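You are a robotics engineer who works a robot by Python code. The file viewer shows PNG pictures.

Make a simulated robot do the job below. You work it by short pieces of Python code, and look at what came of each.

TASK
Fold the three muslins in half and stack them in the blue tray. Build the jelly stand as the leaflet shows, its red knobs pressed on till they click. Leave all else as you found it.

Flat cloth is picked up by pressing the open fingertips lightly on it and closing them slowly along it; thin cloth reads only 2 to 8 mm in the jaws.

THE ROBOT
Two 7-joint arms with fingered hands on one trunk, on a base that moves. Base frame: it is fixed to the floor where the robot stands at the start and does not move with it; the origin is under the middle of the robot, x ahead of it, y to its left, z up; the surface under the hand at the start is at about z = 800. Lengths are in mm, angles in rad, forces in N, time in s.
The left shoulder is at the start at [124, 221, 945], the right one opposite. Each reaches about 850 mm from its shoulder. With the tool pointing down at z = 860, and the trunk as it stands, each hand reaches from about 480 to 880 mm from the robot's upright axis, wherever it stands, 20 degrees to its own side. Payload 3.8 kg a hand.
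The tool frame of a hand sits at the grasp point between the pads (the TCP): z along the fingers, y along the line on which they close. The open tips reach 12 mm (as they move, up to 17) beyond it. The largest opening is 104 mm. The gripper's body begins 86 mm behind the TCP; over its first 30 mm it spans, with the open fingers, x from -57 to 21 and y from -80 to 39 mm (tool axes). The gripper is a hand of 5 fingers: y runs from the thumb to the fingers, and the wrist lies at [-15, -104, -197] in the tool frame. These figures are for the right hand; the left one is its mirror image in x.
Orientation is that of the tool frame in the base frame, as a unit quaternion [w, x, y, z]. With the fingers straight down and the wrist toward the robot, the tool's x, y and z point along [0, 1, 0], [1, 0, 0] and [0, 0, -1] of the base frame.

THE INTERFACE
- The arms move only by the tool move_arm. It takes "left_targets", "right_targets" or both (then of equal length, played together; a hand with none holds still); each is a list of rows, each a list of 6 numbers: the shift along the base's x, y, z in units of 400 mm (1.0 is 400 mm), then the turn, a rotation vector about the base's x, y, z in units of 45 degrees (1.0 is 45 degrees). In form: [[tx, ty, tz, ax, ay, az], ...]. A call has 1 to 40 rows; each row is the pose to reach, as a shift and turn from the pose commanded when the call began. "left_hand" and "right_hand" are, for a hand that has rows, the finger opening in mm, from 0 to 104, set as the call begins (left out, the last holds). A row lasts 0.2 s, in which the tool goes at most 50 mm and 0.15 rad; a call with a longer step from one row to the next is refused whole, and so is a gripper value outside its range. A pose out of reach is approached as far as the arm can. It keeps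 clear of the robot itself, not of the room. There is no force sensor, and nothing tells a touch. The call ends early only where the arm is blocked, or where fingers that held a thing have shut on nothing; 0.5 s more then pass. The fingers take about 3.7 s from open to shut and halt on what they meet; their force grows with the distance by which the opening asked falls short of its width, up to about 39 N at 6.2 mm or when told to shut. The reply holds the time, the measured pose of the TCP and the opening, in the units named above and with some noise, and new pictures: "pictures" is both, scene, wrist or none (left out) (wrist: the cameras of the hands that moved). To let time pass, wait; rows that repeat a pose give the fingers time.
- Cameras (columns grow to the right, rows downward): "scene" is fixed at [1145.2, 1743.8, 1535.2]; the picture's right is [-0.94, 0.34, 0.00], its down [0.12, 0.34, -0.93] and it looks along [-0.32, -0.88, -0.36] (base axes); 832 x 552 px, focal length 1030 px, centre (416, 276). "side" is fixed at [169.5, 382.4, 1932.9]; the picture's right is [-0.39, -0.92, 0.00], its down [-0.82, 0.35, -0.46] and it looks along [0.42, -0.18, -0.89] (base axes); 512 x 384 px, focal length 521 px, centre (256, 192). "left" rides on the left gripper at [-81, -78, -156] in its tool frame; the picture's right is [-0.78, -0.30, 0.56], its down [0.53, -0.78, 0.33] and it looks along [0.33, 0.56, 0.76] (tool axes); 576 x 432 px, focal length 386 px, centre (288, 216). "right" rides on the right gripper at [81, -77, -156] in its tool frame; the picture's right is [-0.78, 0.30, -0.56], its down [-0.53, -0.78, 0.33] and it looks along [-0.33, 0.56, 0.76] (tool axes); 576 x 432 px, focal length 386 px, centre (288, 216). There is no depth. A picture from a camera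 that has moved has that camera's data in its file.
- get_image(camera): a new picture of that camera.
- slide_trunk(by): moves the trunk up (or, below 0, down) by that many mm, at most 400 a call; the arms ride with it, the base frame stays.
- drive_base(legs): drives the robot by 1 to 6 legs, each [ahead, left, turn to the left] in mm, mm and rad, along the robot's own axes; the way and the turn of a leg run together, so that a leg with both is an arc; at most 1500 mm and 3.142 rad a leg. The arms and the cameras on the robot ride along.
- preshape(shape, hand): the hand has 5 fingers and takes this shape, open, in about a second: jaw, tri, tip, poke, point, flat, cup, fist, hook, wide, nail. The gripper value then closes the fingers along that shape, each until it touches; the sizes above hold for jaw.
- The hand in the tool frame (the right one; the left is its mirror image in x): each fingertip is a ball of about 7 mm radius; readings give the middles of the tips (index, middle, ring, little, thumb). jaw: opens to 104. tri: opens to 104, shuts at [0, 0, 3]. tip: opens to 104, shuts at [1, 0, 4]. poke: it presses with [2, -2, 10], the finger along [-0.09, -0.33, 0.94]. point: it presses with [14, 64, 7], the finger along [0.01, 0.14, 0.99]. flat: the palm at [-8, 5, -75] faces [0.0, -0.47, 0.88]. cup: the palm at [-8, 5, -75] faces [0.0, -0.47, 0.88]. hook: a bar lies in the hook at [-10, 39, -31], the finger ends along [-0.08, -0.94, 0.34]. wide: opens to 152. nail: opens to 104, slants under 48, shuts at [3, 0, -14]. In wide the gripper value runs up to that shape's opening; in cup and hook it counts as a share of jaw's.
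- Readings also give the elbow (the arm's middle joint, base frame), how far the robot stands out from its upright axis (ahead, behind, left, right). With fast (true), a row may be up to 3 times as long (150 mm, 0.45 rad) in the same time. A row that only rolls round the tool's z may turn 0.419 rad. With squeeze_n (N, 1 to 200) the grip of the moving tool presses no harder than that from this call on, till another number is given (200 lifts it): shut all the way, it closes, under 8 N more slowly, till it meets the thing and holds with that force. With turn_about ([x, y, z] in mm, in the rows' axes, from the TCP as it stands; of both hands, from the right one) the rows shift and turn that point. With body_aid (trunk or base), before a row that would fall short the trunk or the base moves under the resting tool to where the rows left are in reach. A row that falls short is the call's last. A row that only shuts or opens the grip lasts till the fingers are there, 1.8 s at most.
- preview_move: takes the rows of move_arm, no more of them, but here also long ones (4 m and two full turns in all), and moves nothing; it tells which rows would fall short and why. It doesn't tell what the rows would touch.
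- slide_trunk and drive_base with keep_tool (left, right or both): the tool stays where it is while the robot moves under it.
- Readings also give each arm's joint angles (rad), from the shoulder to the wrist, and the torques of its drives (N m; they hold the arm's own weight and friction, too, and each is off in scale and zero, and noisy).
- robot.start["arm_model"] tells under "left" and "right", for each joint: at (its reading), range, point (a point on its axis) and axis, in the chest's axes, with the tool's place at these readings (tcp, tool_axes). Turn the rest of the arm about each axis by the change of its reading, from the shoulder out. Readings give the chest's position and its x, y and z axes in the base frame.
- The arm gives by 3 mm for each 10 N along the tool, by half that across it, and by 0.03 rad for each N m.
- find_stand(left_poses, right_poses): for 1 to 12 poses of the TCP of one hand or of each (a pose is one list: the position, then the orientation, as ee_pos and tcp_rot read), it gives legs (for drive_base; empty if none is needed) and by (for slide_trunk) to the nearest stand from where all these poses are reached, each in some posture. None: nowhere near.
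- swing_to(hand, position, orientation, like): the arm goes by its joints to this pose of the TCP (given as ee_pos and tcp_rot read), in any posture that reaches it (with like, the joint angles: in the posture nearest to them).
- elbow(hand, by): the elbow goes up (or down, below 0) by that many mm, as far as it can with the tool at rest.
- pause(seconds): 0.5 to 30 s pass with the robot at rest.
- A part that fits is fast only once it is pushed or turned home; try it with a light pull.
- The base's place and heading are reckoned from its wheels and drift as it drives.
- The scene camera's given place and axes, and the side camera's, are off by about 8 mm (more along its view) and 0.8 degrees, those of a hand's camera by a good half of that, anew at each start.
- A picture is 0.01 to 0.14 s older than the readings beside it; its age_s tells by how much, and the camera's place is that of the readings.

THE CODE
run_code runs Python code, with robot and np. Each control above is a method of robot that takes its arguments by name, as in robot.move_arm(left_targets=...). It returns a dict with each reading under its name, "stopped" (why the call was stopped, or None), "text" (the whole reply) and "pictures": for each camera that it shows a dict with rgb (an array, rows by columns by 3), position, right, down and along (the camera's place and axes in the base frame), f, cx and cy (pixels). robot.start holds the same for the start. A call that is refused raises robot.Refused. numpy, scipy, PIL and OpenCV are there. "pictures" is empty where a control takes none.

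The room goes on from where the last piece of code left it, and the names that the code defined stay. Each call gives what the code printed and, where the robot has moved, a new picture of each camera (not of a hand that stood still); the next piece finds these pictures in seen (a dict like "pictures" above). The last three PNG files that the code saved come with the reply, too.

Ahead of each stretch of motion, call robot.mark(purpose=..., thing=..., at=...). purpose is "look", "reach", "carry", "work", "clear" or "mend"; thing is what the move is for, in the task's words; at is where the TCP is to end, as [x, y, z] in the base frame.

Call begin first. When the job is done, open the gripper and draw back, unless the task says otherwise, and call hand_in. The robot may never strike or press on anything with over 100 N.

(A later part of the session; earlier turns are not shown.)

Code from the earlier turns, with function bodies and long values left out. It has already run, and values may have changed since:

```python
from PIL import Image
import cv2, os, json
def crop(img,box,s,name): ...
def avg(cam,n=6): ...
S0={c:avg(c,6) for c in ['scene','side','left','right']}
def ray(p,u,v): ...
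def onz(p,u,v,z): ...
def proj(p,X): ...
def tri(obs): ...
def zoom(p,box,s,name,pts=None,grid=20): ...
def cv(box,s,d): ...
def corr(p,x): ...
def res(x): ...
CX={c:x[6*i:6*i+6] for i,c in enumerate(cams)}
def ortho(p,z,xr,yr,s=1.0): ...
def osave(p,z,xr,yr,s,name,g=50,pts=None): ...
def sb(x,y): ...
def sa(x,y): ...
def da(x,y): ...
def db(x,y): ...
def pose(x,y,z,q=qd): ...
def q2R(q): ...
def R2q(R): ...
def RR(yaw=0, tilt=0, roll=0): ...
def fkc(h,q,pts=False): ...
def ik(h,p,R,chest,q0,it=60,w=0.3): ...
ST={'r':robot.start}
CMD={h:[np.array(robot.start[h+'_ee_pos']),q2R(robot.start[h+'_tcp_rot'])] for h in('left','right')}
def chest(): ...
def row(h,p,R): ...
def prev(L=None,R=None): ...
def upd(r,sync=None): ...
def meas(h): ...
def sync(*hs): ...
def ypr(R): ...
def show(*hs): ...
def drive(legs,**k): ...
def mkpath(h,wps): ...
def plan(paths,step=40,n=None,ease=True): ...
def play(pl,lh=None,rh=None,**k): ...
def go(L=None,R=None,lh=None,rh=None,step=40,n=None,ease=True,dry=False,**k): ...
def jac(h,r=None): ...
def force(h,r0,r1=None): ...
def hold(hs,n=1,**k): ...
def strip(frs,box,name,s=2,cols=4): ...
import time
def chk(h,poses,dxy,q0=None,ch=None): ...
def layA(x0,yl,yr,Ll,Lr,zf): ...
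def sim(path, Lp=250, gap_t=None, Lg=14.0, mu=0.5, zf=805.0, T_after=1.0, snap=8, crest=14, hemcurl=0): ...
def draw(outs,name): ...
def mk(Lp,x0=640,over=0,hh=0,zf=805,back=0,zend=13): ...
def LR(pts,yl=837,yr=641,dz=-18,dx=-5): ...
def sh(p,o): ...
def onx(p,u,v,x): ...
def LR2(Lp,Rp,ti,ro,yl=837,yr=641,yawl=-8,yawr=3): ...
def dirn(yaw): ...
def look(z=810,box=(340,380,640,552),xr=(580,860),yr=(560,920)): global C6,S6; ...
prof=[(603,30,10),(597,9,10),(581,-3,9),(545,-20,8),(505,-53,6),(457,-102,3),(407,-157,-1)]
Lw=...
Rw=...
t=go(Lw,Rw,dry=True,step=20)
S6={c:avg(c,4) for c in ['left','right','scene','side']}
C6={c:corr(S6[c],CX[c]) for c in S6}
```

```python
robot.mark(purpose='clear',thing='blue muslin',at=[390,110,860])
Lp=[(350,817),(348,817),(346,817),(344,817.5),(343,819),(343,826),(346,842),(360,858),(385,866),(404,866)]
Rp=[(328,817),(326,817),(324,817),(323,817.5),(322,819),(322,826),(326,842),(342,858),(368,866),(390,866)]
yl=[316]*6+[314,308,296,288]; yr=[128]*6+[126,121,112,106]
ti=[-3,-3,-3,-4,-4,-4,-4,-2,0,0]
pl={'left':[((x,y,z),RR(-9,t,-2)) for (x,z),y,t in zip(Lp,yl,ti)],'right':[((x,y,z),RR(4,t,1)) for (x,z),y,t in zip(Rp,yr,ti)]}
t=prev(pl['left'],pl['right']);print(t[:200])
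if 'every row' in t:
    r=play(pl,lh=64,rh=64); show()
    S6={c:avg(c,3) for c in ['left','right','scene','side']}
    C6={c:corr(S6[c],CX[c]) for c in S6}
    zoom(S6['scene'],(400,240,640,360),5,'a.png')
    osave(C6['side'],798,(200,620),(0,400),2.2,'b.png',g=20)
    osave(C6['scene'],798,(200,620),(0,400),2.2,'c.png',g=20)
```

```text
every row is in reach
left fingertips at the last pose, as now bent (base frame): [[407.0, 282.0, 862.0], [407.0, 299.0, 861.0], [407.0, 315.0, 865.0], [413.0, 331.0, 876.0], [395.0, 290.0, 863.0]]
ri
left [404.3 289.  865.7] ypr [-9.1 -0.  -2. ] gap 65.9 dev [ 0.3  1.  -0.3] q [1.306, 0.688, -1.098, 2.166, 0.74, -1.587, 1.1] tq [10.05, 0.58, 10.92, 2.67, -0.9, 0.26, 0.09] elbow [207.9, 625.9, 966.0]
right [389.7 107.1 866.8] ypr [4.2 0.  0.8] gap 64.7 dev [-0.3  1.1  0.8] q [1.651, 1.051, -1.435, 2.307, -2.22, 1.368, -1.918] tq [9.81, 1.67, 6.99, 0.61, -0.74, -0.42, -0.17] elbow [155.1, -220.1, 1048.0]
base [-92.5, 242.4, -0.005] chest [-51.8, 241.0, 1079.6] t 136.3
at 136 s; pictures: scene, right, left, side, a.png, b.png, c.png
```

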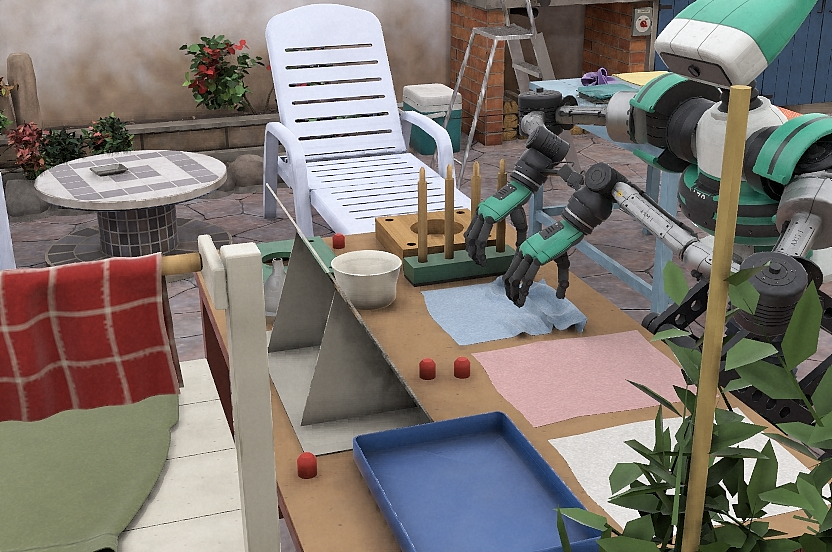

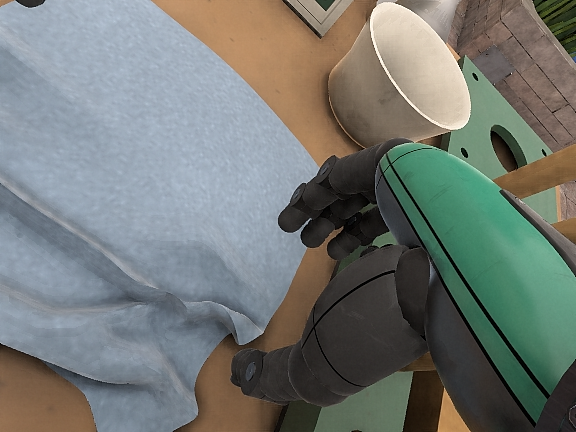

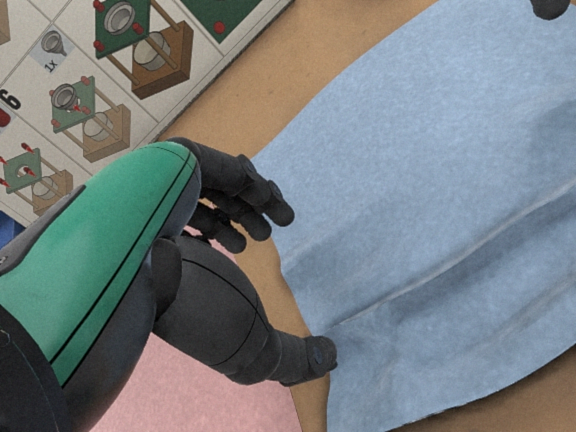

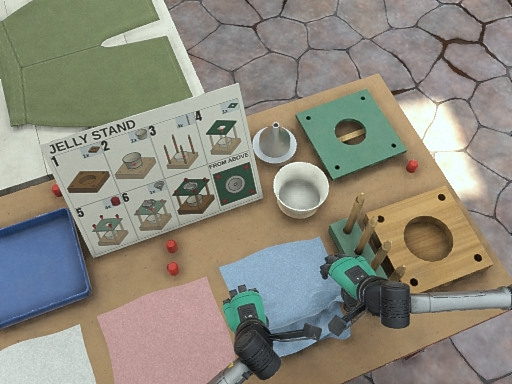

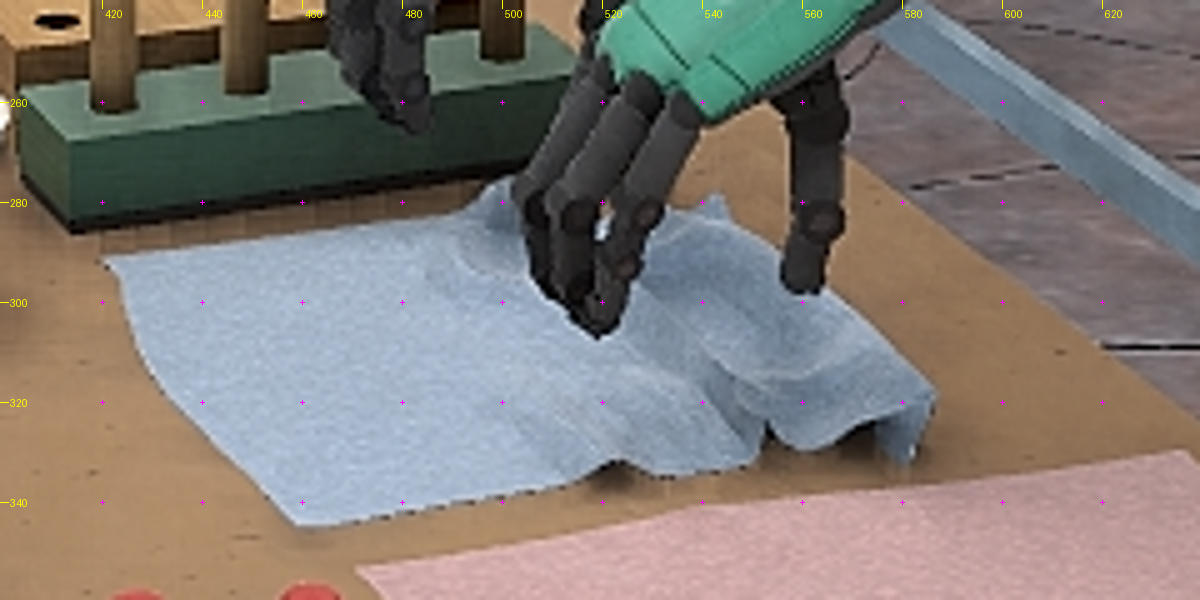

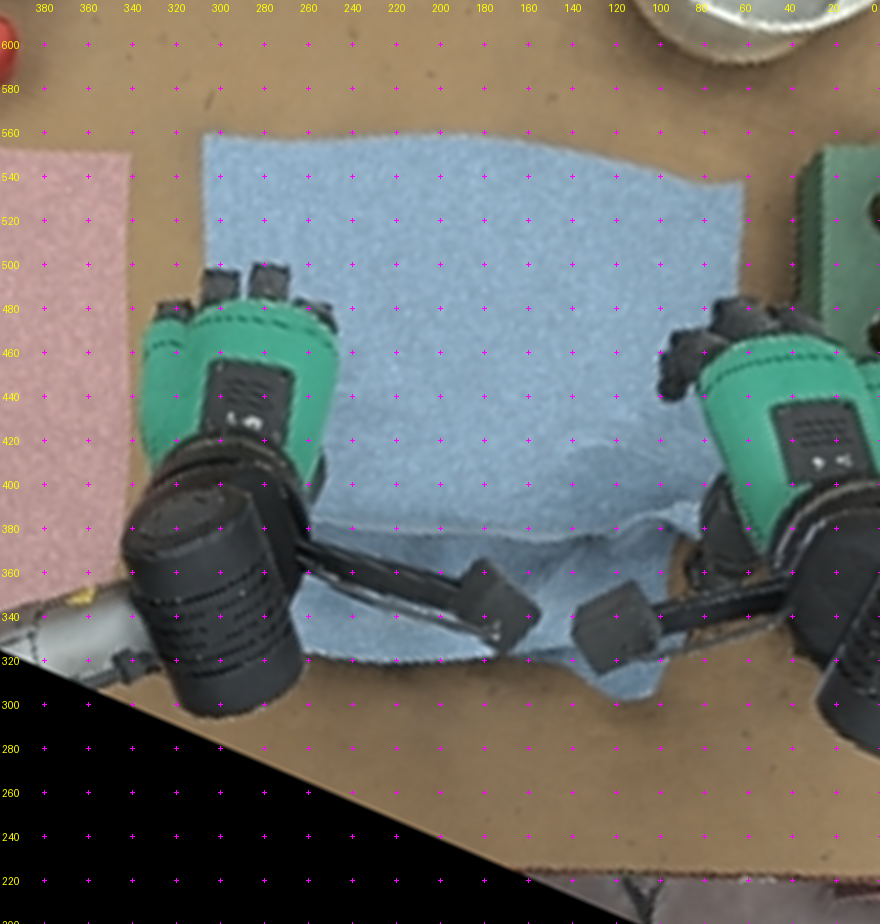

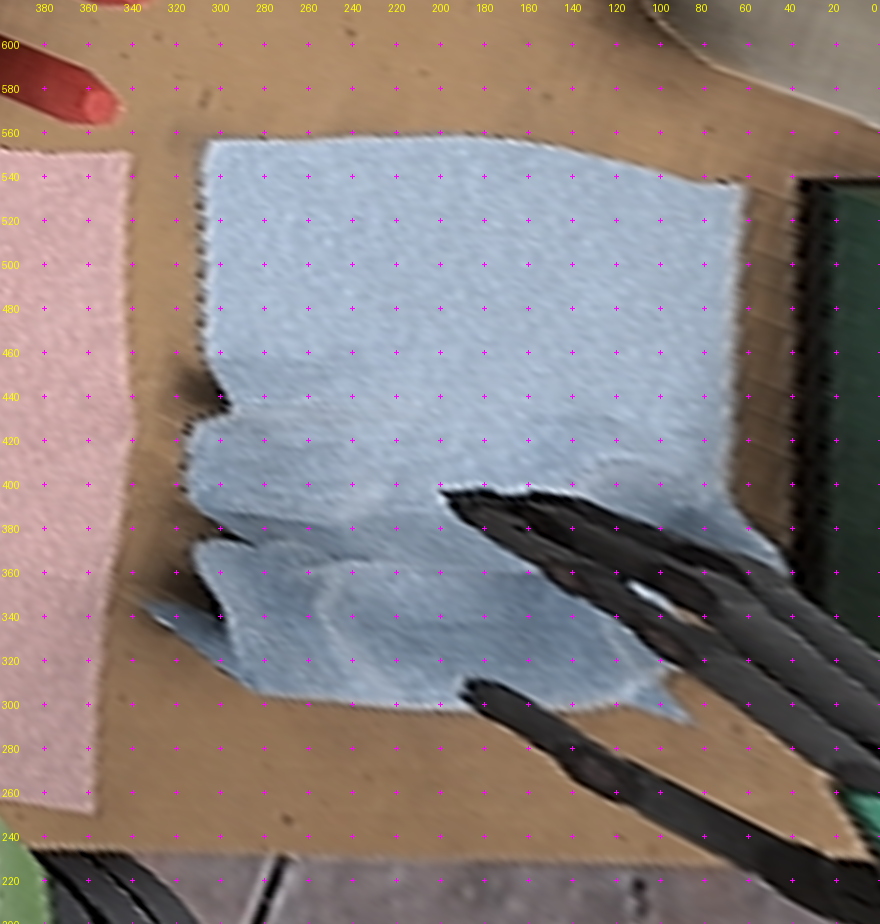

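```python
osave(C6['left'],803,(300,600),(120,360),3.6,'a.png',g=20)
osave(C6['right'],803,(300,600),(40,280),3.6,'b.png',g=20)
```

```text
at 136 s; pictures: a.png, b.png
```

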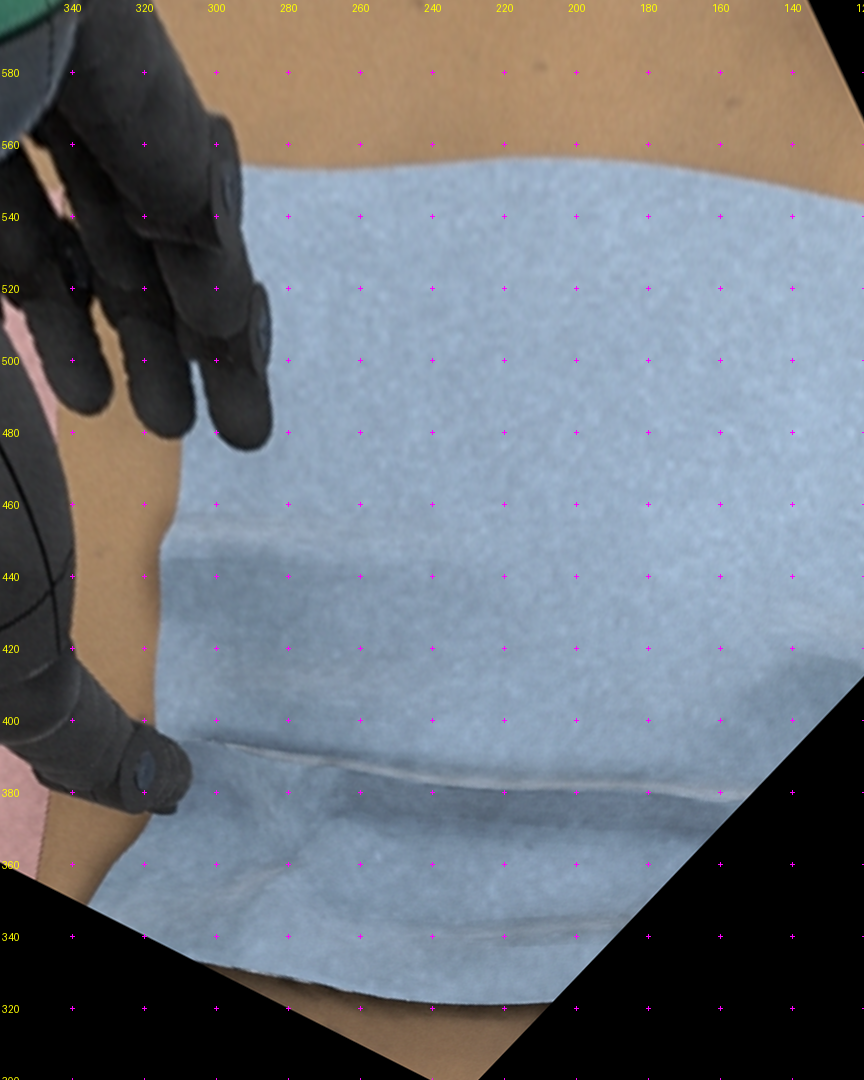

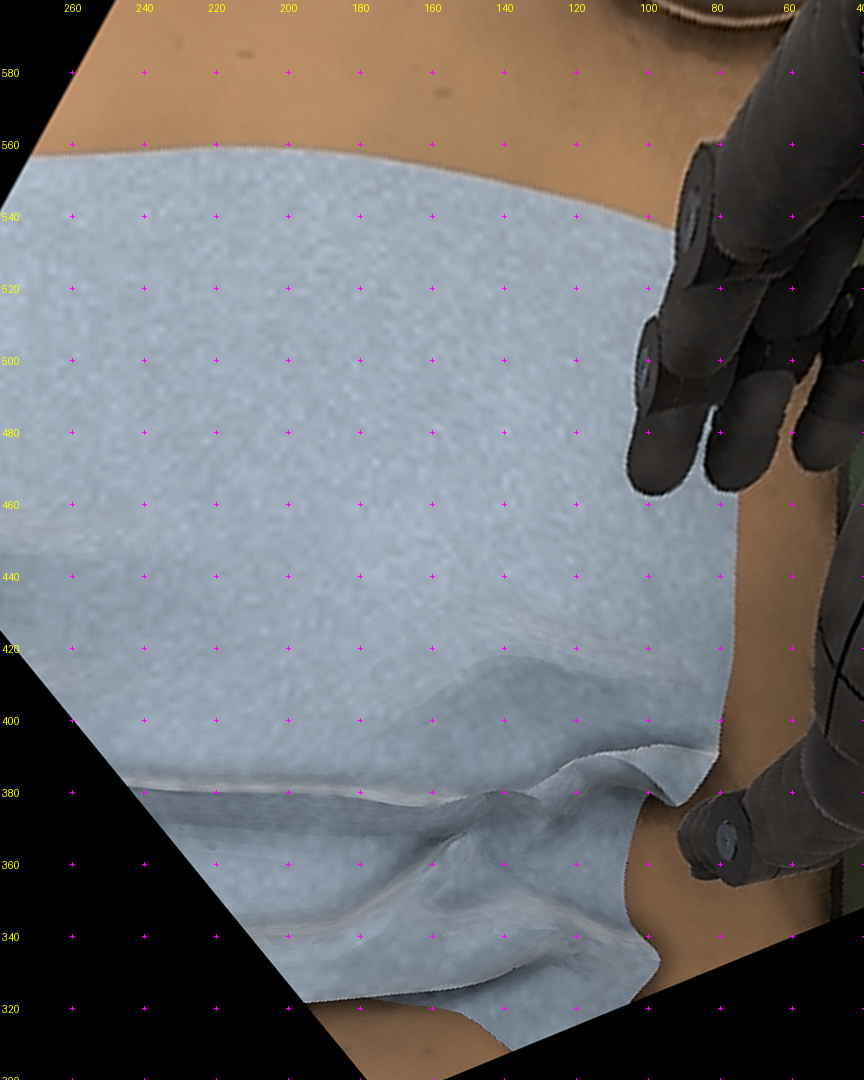

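```python
sync()
RLd=RR(-14,-4,-1); RRd=RR(14,-4,1)
robot.mark(purpose='mend',thing='blue muslin',at=[535,130,817])
r0=go([((470,298,845),RLd),((503,300,830),RLd)],[((455,128,845),RRd),((493,130,830),RRd)],step=25)
dl,dr=[meas(h)[0][2]-CMD[h][0][2] for h in('left','right')]
r=play({'left':[((503,300,z-dl),RLd) for z in (822,817.5,815.8)],'right':[((493,130,z-dr),RRd) for z in (822,817.5,815.8)]}); show(); print(force('left',r0),force('right',r0))
dv=[meas('left')[0][2]-815.8,meas('right')[0][2]-815.8]; print(dv)
if max(dv)<5:
    zl=CMD['left'][0][2]-max(0,1.3-dv[0]); zr=CMD['right'][0][2]-max(0,1.3-dv[1])
    dL=[2,7,13,19,25,31,35,36]; dR=[2,8,15,22,29,36,41,42]
    pl={'left':[((503+d,300,zl),RLd) for d in dL]+[((538,300,826),RLd),((525,298,842),RLd)],'right':[((493+d,130,zr),RRd) for d in dR]+[((534,130,826),RRd),((520,128,842),RRd)]}
    r=play(pl)
    r=go([((448,290,860),RR(-9,0.5,-2))],[((436,108,860),RR(4,0.5,1))],step=25); show()
    S6={c:avg(c,3) for c in ['left','right','scene','side']}
    C6={c:corr(S6[c],CX[c]) for c in S6}
    zoom(S6['scene'],(380,240,640,360),5,'a.png')
    osave(C6['side'],798,(200,620),(0,400),2.2,'b.png',g=20)
    osave(C6['scene'],798,(200,620),(0,400),2.2,'c.png',g=20)
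```

```text
STOPPED stopped in row 6 (right hand): the arm was blocked; the commanded pose is now the measured one
left short by [-9.5 -0.7  5.2]
right short by [-18.2   7.6  22.9]
STOPPED stopped in row 2 (right hand): the arm was blocked; the commanded pose is now the measured one
left short by [-5.8 -0.7 13.3]
right short by [-9.1  6.9 31.2]
left [497.2 299.3 829.1] ypr [-13.9  -3.9  -1.2] gap 65.9 dev [0. 0. 0.] q [1.335, 0.583, -1.11, 1.738, 0.82, -1.377, 0.782] tq [13.16, 0.36, 11.96, 3.25, -0.45, 0.23, 0.03] elbow [224.9, 600.1, 965.1]
right [483.9 136.9 847. ] ypr [14.4 -2.8  1.5] gap 64.7 dev [0. 0. 0.] q [1.634, 0.815, -1.435, 1.861, -2.103, 1.182, -2.276] tq [11.66, 2.21, 7.07, -1.39, -0.49, -0.62, -0.19] elbow [205.1, -173.2, 1037.0]
base [-92.4, 242.3, -0.005] chest [-53.6, 241.3, 1079.5] t 139.7
[ 1.7 -0.9 -2.2] [-3.5  0.3  4.2]
[np.float64(13.300000000000068), np.float64(31.200000000000045)]
at 140 s; pictures: scene, right, left, side
```

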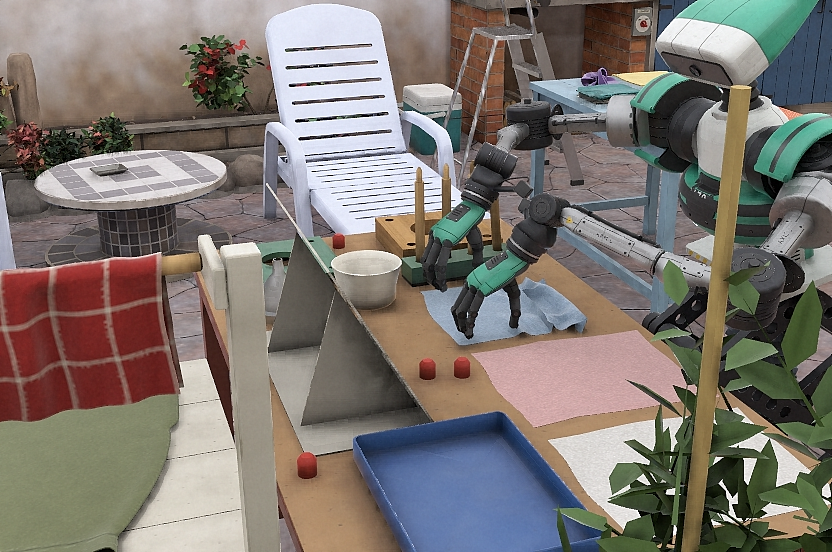

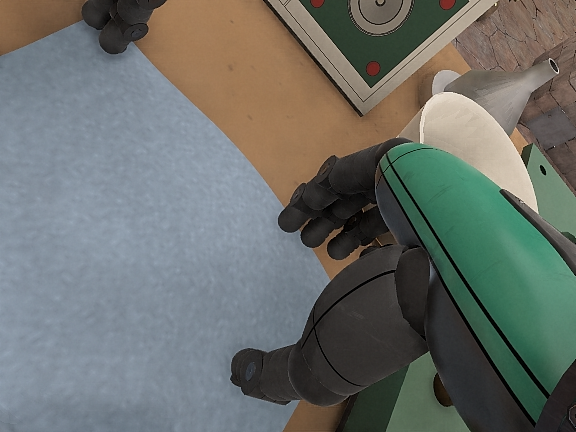

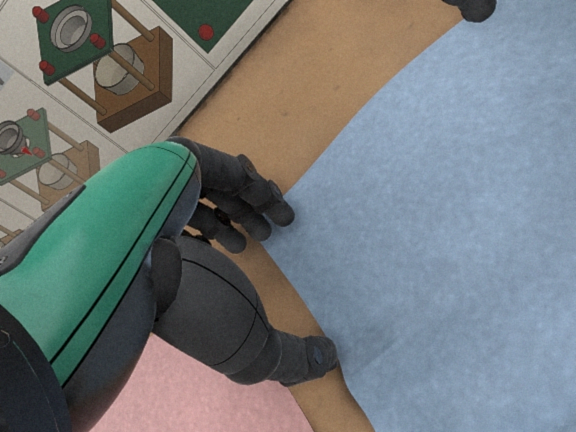

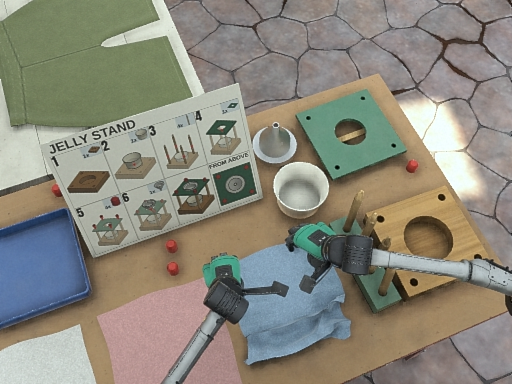

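```python
def armpts(h,q=None,ch=None):
    cp,cR=ch or chest(); T,RT,Pn,Ax=fkc(h,q if q is not None else ST['r'][h+'_joint angles'],True); return Pn@cR.T+cp,Ax@cR.T
print(armpts('right')[0].round(0))
robot.mark(purpose='mend',thing='posts',at=[470,135,900])
r=go(R=[((478,137,872),RR(12,-3,1)),((470,135,900),RR(6,-3,1))],step=15); show('right')
S7={c:avg(c,4) for c in ['scene','side','right']}
C7={c:corr(S7[c],CX[c]) for c in S7}
Image.fromarray(np.hstack([cv2.resize(p['rgb'][150:300,360:540],None,fx=4,fy=4,interpolation=cv2.INTER_CUBIC) for p in (S0['scene'],S7['scene'])])).save('a.png')
Image.fromarray(np.hstack([cv2.resize(p['rgb'][170:330,310:500],None,fx=4,fy=4,interpolation=cv2.INTER_CUBIC) for p in (S0['side'],S7['side'])])).save('b.png')
```

```text
[[ -15.   89. 1071.]
 [ -16.   20. 1071.]
 [  43.  -44. 1061.]
 [ 203. -173. 1037.]
 [ 282.  -98. 1039.]
 [ 396.   93. 1049.]
 [ 426.  102. 1004.]]
right [471.9 134.5 898.6] ypr [ 6.2 -2.8  1. ] gap 64.7 dev [ 1.9 -0.5 -1.4] q [1.717, 0.81, -1.386, 1.927, -2.079, 1.367, -2.117] tq [13.42, 0.36, 8.2, 0.07, -0.46, -0.45, -0.23] elbow [208.2, -172.1, 1057.2]
base [-92.5, 242.4, -0.005] chest [-51.4, 241.0, 1079.6] t 141.1
at 141 s; pictures: scene, right, side, a.png, b.png
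```

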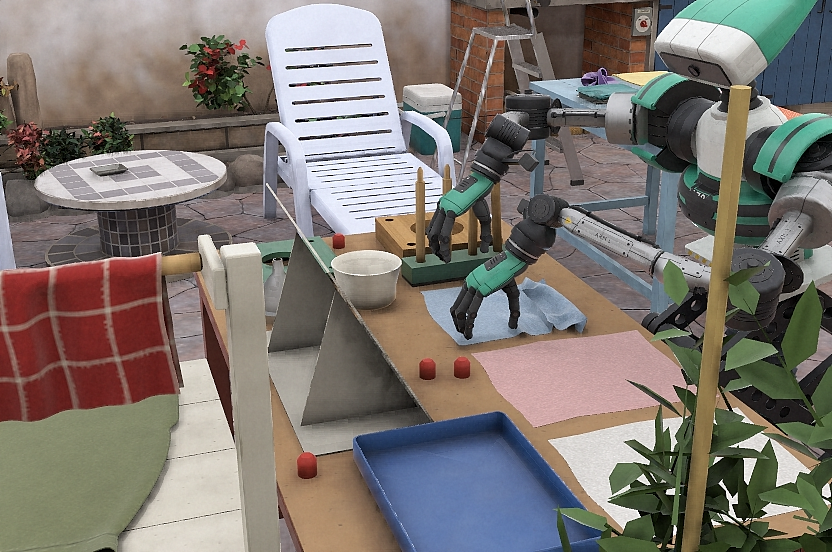

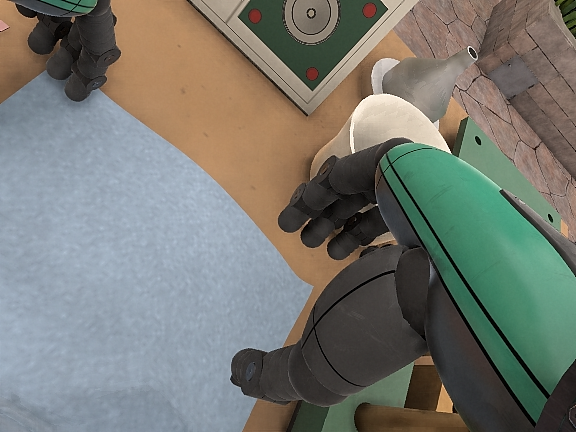

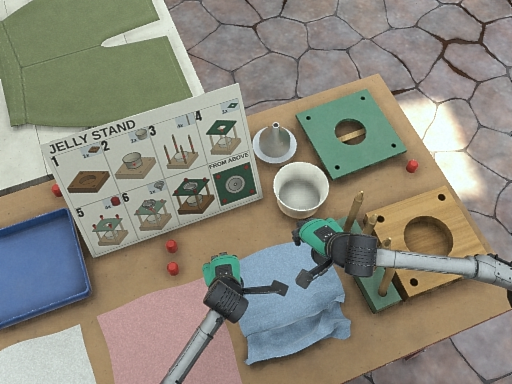

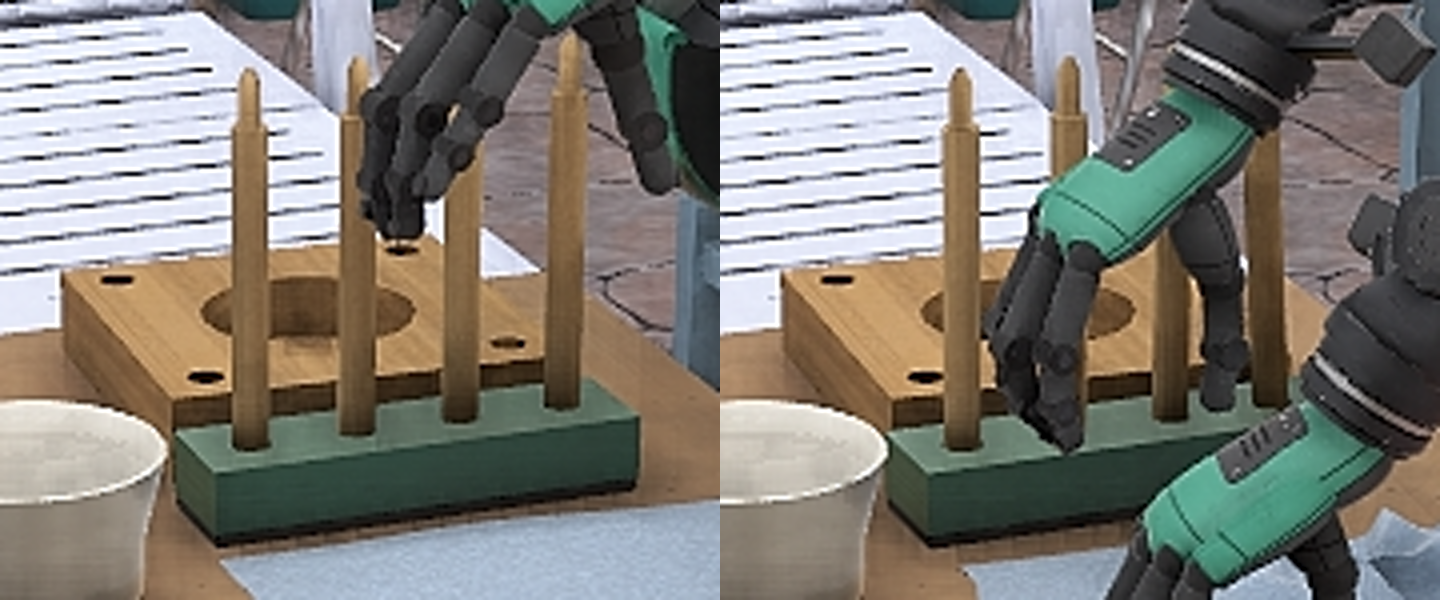

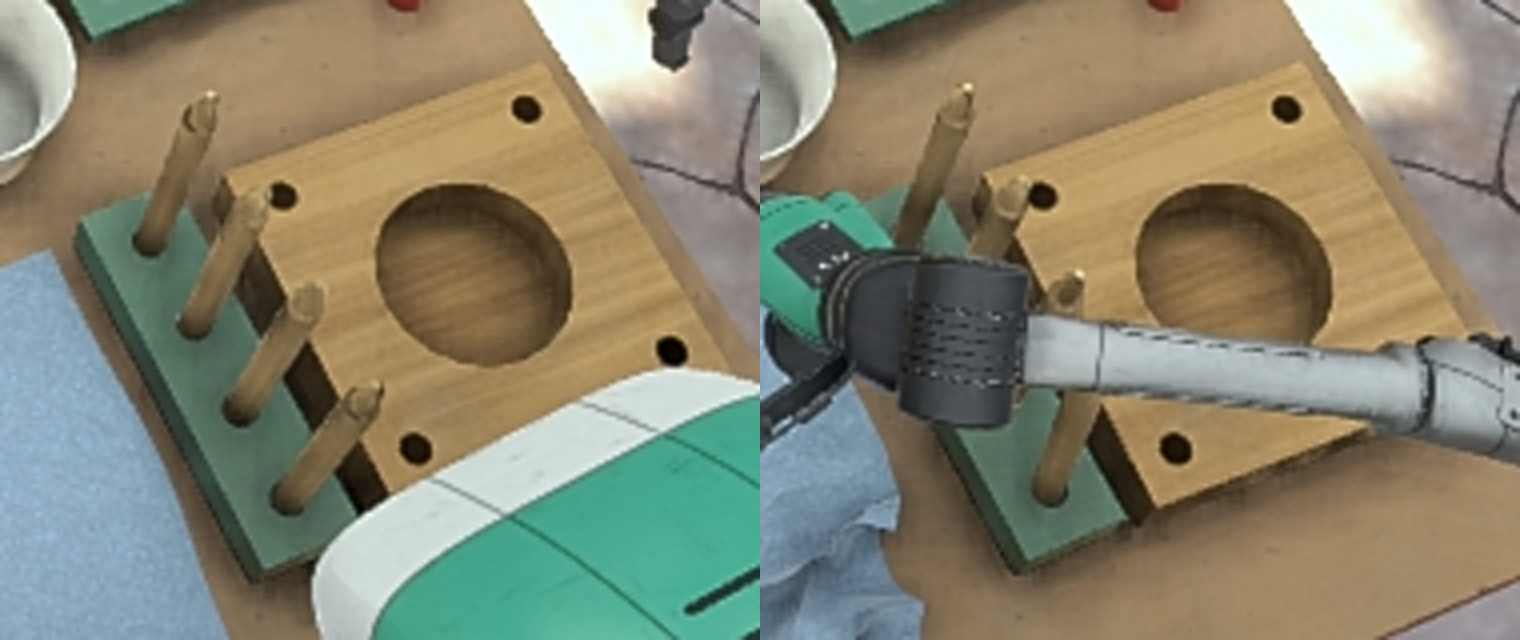

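```python
def segd(P,a,b):
    ab=b-a;t=np.clip((P-a)@ab/(ab@ab),0,1);return np.linalg.norm(P-a-t[:,None]*ab,axis=1)
def caps(h,q,ch):
    cp,cR=ch;T,RT,Pn,Ax=fkc(h,q,True);Pn=Pn@cR.T+cp;Ax=Ax@cR.T;T=cR@T+cp;RT=cR@RT;m=np.array([1 if h=='right' else -1,1,1])
    tl=lambda v:T+RT@(np.array(v,float)*m)
    return {'upper':(Pn[1],Pn[3],55),'elbow':(Pn[3]-Ax[3]*35,Pn[3]+Ax[3]*35,52),'fore1':(Pn[3],Pn[4],36),'fore2':(Pn[4],Pn[5],24),'j6':(Pn[5]-Ax[5]*18,Pn[5]+Ax[5]*18,38),
      'j7':(Pn[6],tl([-15,-85,-185]),38),'palm_o':(tl([-38,-75,-160]),tl([-40,12,-100]),20),'palm_i':(tl([0,-75,-160]),tl([4,20,-105]),20),'cam':(tl([81,-77,-156]),tl([84,-84,-166]),21),'camarm':(tl([81,-84,-166]),tl([0,-104,-197]),8)}
def line(a,b,n=12): return np.linspace(np.array(a,float),np.array(b,float),n)
OBS={'posts':(np.vstack([line((x,10,840),(x+(12 if x<360 else 0),10,1026)) for x in (515,460,406,352)]),9),
     'leaflet':(np.vstack([line((678+(y-146)*.035,y,802),(830+(y-146)*.035,y,1066),14) for y in np.linspace(140,565,22)]),4)}
def clear(pl,dxy=(0,0),verbose=True,skip=()):
    cp,cR=chest();ch=(cp+np.r_[dxy,0],cR);Q={h:np.array(ST['r'][h+'_joint angles']) for h in('left','right')};best={};n=len(list(pl.values())[0]);werr={}
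    for i in range(n):
        Cp={}
        for h in Q:
            if h in pl:
                Q[h],err,mg,_=ik(h,*pl[h][i],ch,Q[h],it=14,w=0.05); werr[h]=max(werr.get(h,0),err)
            Cp[h]=caps(h,Q[h],ch)
            if h in pl:
                for k,(a,b,rad) in Cp[h].items():
                    for o,(Pp,ro) in OBS.items():
                        if o in skip: continue
                        d=segd(Pp,a,b).min()-rad-ro
                        if d<best.get((h,o),(1e9,))[0]: best[(h,o)]=(round(d),k,i)
        for k,(a,b,rad) in Cp['left'].items():
            for k2,(a2,b2,r2) in Cp['right'].items():
                d=segd(line(a,b,6),a2,b2).min()-rad-r2
                if d<best.get('LR',(1e9,))[0]: best['LR']=(round(d),k,k2,i)
    if verbose: print('clear',{k:v for k,v in best.items() if v[0]<80},'ikerr',{h:round(e,1) for h,e in werr.items()},{h:Q[h].round(2) for h in pl})
    return min(v[0] for v in best.values())
def safe(L=None,R=None,step=40,lim=3,**k):
    pl=plan({h:w for h,w in(('left',L),('right',R)) if w is not None},step); c=clear(pl,**k); t=prev(pl.get('left'),pl.get('right'))
    if 'every row' not in t: print(t)
    return c>=lim and 'every row' in t
sync()
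RLd=RR(-13,3.5,-2); RRd=RR(11,3.5,1)
pL=np.array([395,291]);pR=np.array([381,133])
Lw=[((470,298,858),RR(-13,0,-2)),((415,293,858),RLd),((*pL,838),RLd)];Rw=[((440,130,893),RR(8,0,1)),((395,131,865),RRd),((*pR,838),RRd)]
print(safe(Lw+[((*pL,816),RLd),((pL[0]-26,pL[1],816),RLd)],Rw+[((*pR,816),RRd),((pR[0]-36,pR[1]-3,816),RRd)],step=20))
```

```text
clear {('right', 'posts'): (37, 'fore2', 0), 'LR': (1, 'cam', 'cam', 6)} ikerr {'left': np.float64(0.0), 'right': np.float64(0.0)} {'left': array([ 1.21,  0.81, -1.22,  2.31,  0.57, -1.44,  1.16]), 'right': array([ 1.58,  1.09, -1.6 ,  2.46, -2.49,  1.26, -1.82])}
False
at 141 s; pictures: scene, side
```

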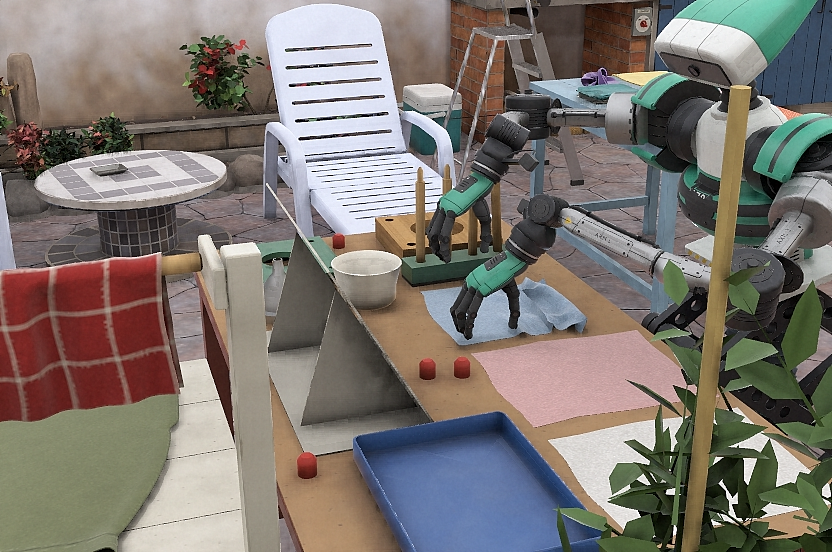

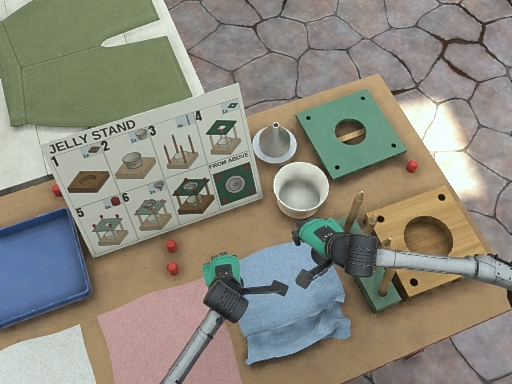

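```python
RLd=RR(-16,3.5,-3); pL=np.array([395,291])
Lw=[((470,298,858),RR(-15,0,-2)),((415,293,858),RLd),((*pL,838),RLd)]
def touch(P,Rs,zc,press=1.5,steps=(9,3)):
    # P,Rs: dicts per hand; descend to zc (measured coords) and report how far the surface held the hand up
    hs=list(P); r0=ST['r']; d={h:meas(h)[0]-CMD[h][0] for h in hs}
    zc={h:(zc[h] if isinstance(zc,dict) else zc) for h in hs}
    r=play({h:[(np.r_[P[h],zc[h]+s]-d[h],Rs[h]) for s in list(steps)+[-press]] for h in hs})
    dv={h:round(meas(h)[0][2]-(zc[h]-press),1) for h in hs}
    print('touch z',{h:meas(h)[0] for h in hs},'held up',dv,'F',{h:force(h,r0) for h in hs}); return dv
if safe(Lw,Rw,step=20):
    robot.mark(purpose='mend',thing='blue muslin',at=[*pR,817])
    r=go(Lw,Rw,step=22)
    if not r['stopped']:
        dv=touch({'left':pL,'right':pR},{'left':RLd,'right':RRd},817.3)
        if max(dv.values())<5 and not ST['r']['stopped']:
            cl=CMD['left'][0]+[0,0,dv['left']-1.5];cr=CMD['right'][0]+[0,0,dv['right']-1.5]
            fs=[.06,.2,.36,.52,.68,.84,.96,1]
            pl={'left':[(cl+[-27*f,2*f,0],RLd) for f in fs]+[(cl+[-26,2,9],RLd),(cl+[-18,1,24],RR(-14,2,-3)),(cl+[-2,0,36],RR(-12,1,-2)),(cl+[10,-1,40],RR(-10,.6,-2))],
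                'right':[(cr+[-38*f,-6*f,0],RRd) for f in fs]+[(cr+[-37,-6,9],RRd),(cr+[-28,-10,24],RR(9,2,1)),(cr+[-8,-17,36],RR(6,1,1)),(cr+[8,-22,40],RR(4,.6,1))]}
            t=prev(pl['left'],pl['right'])
            if 'every row' in t: play(pl)
            else: print(t)
show()
S6={c:avg(c,3) for c in ['left','right','scene','side']}
C6={c:corr(S6[c],CX[c]) for c in S6}
zoom(S6['scene'],(380,240,640,360),5,'a.png')
osave(C6['left'],803,(260,600),(120,360),3.2,'b.png',g=20)
osave(C6['right'],803,(260,600),(40,280),3.2,'c.png',g=20)
```

```text
clear {('right', 'posts'): (37, 'fore2', 0), 'LR': (9, 'cam', 'cam', 7)} ikerr {'left': np.float64(0.0), 'right': np.float64(0.0)} {'left': array([ 1.24,  0.8 , -1.14,  2.24,  0.68, -1.39,  1.04]), 'right': array([ 1.63,  1.03, -1.54,  2.35, -2.38,  1.25, -1.9 ])}
touch z {'left': array([395.4, 290.8, 817.8]), 'right': array([381.5, 133.7, 818. ])} held up {'left': np.float64(2.0), 'right': np.float64(2.2)} F {'left': array([-0.4,  0.1,  4.8]), 'right': array([0.2, 0.6, 3.7])}
left [405.6 289.6 856.5] ypr [-10.1   0.3  -2. ] gap 64.0 dev [-0.1 -0.4 -0.2] q [1.271, 0.696, -1.094, 2.164, 0.716, -1.555, 1.077] tq [9.92, 0.48, 10.72, 2.38, -0.88, 0.28, -0.04] elbow [203.0, 629.0, 960.1]
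right [389.9 111.4 856.6] ypr [4.1 0.4 1. ] gap 62.4 dev [ 0.1 -0.1  0. ] q [1.62, 1.038, -1.442, 2.309, -2.267, 1.361, -1.894] tq [10.77, 1.15, 6.97, 0.33, -0.74, -0.26, -0.15] elbow [156.9, -218.0, 1043.0]
base [-92.5, 242.4, -0.005] chest [-51.7, 241.0, 1080.1] t 146.9
at 147 s; pictures: scene, right, left, side, a.png, b.png, c.png
```

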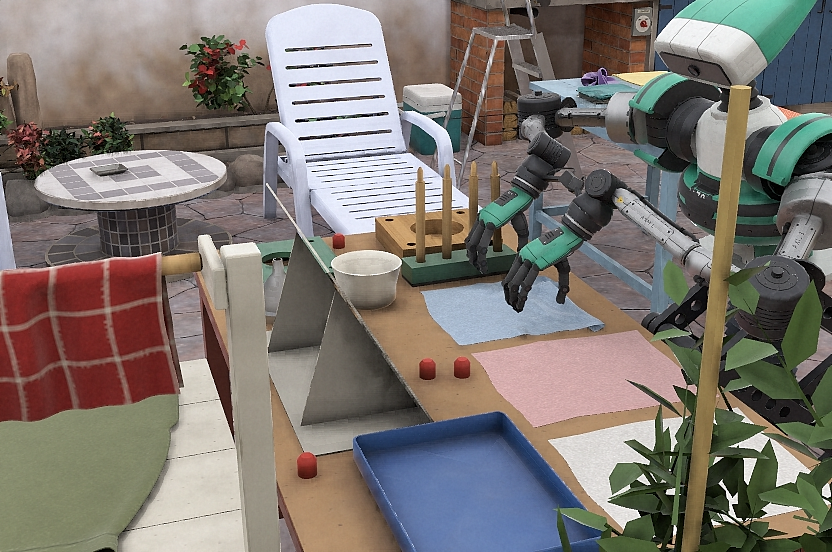

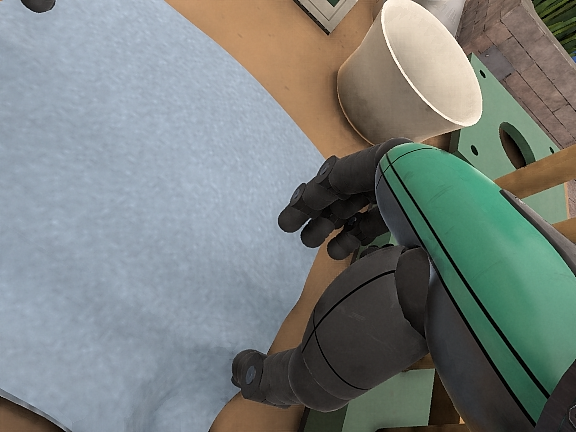

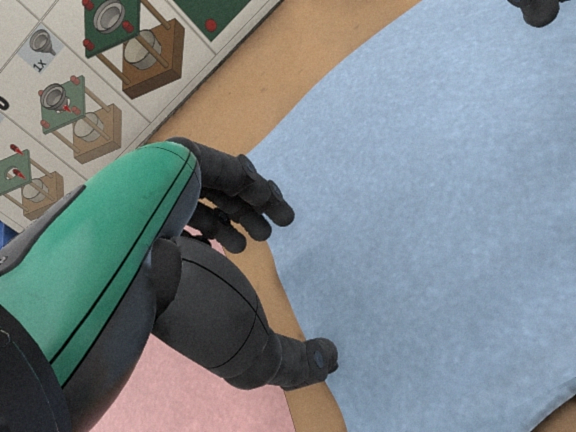

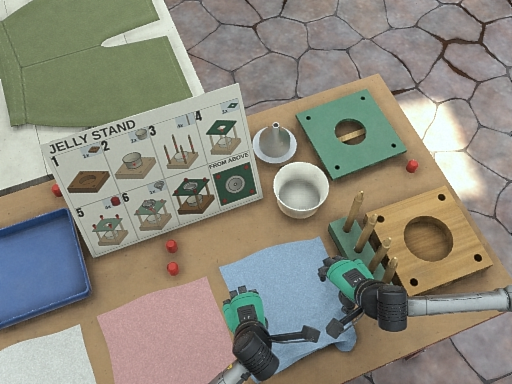

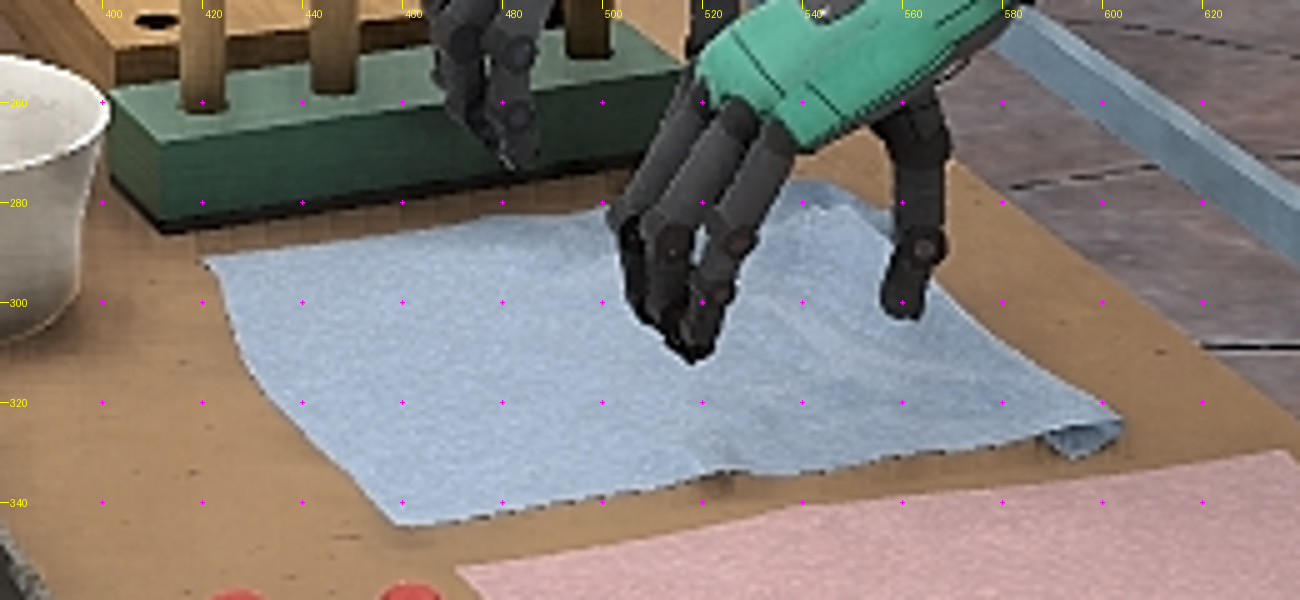

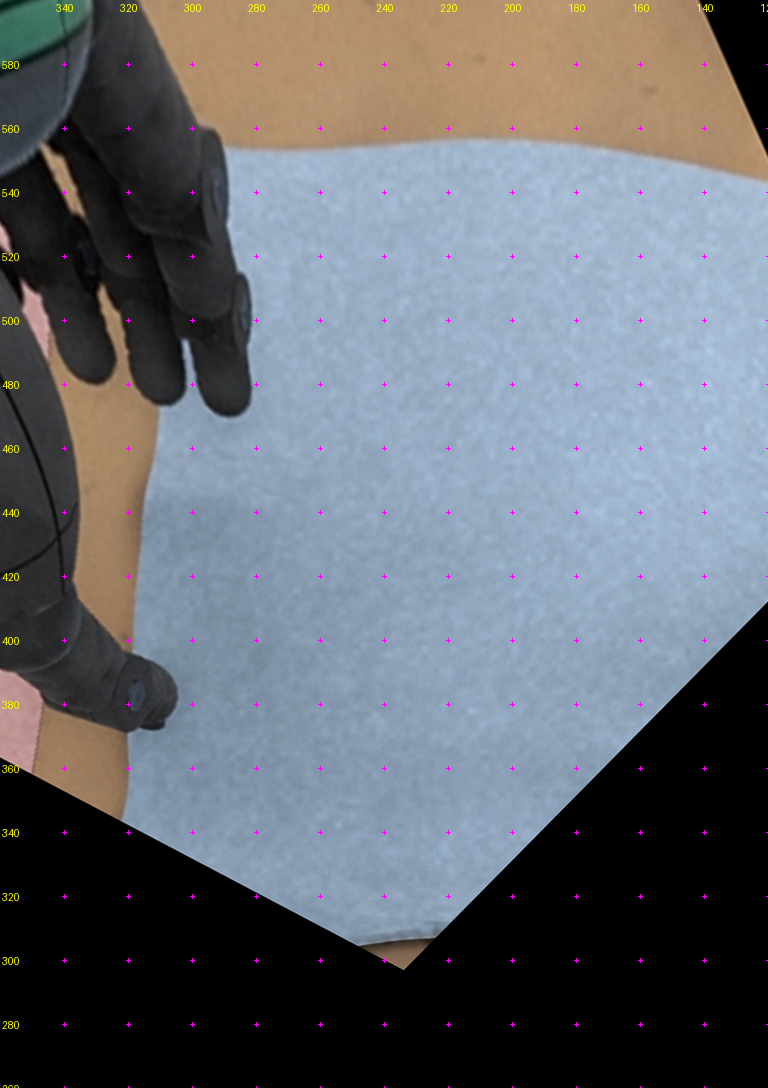

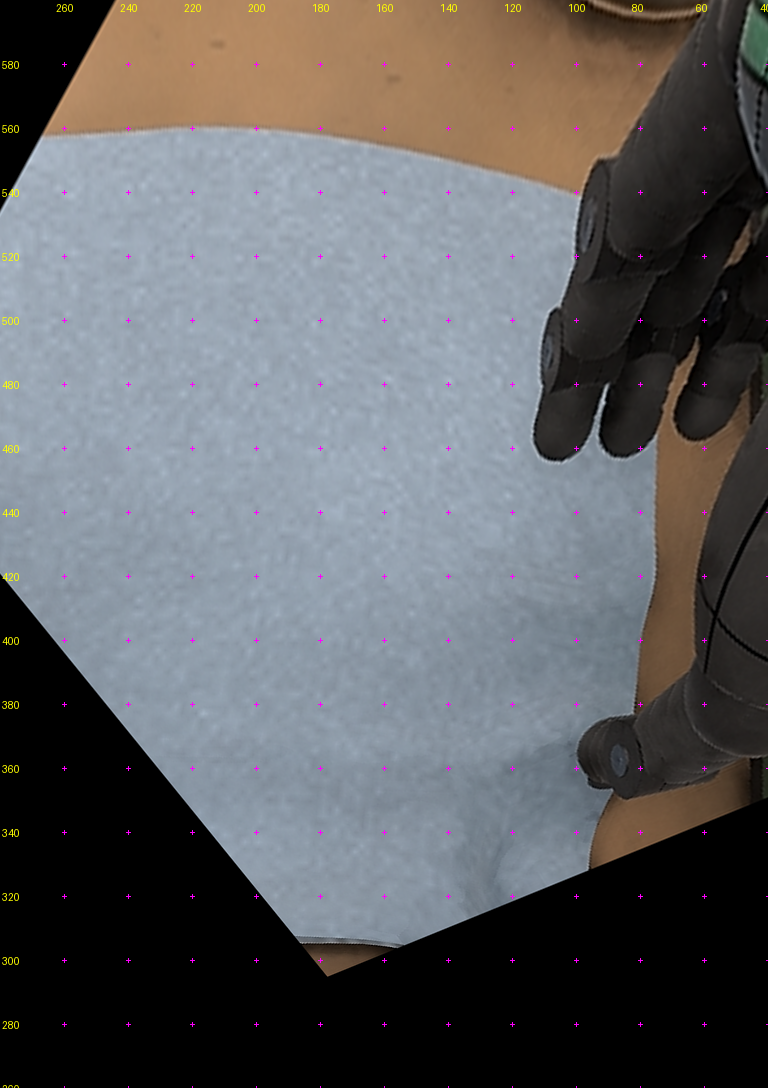

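```python
RLb=RR(-9,0.7,-2); RRb=RR(2,0.6,1.5); pL=np.array([403.5,292]);pR=np.array([391.5,108])
robot.mark(purpose='reach',thing='blue muslin',at=[*pR,815])
Lw=[((*pL,832),RLb)];Rw=[((*pR,832),RRb)]
if safe(Lw,Rw,step=15):
    go(Lw,Rw,step=15)
    dv=touch({'left':pL,'right':pR},{'left':RLb,'right':RRb},816,press=1.8,steps=(7,2))
    print(ST['r']['left_fingertips'],ST['r']['right_fingertips'])
    if max(dv.values())<4.5:
        robot.mark(purpose='work',thing='blue muslin',at=[*pR,815])
        r=play({h:[(CMD[h][0]+[0,0,dv[h]-2.0],CMD[h][1])] for h in('left','right')},lh=0,rh=0,squeeze_n=5); show(); print(r['left_fingertips'],r['right_fingertips'])
time.sleep(1)
S6={c:avg(c,2) for c in ['left','right','scene','side']}
C6={c:corr(S6[c],CX[c]) for c in S6}
strip([S6['left'],S6['right']],(150,150,430,400),'a.png',s=2.7,cols=2)
osave(C6['side'],798,(200,620),(0,400),2.2,'b.png',g=20)
```

```text
clear {('right', 'posts'): (26, 'palm_o', 2), 'LR': (1, 'cam', 'cam', 0)} ikerr {'left': np.float64(0.0), 'right': np.float64(0.0)} {'left': array([ 1.25,  0.72, -1.15,  2.17,  0.66, -1.51,  1.12]), 'right': array([ 1.59,  1.04, -1.5 ,  2.3 , -2.35,  1.33, -1.83])}
at 147 s; pictures: scene, side, a.png, b.png
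```

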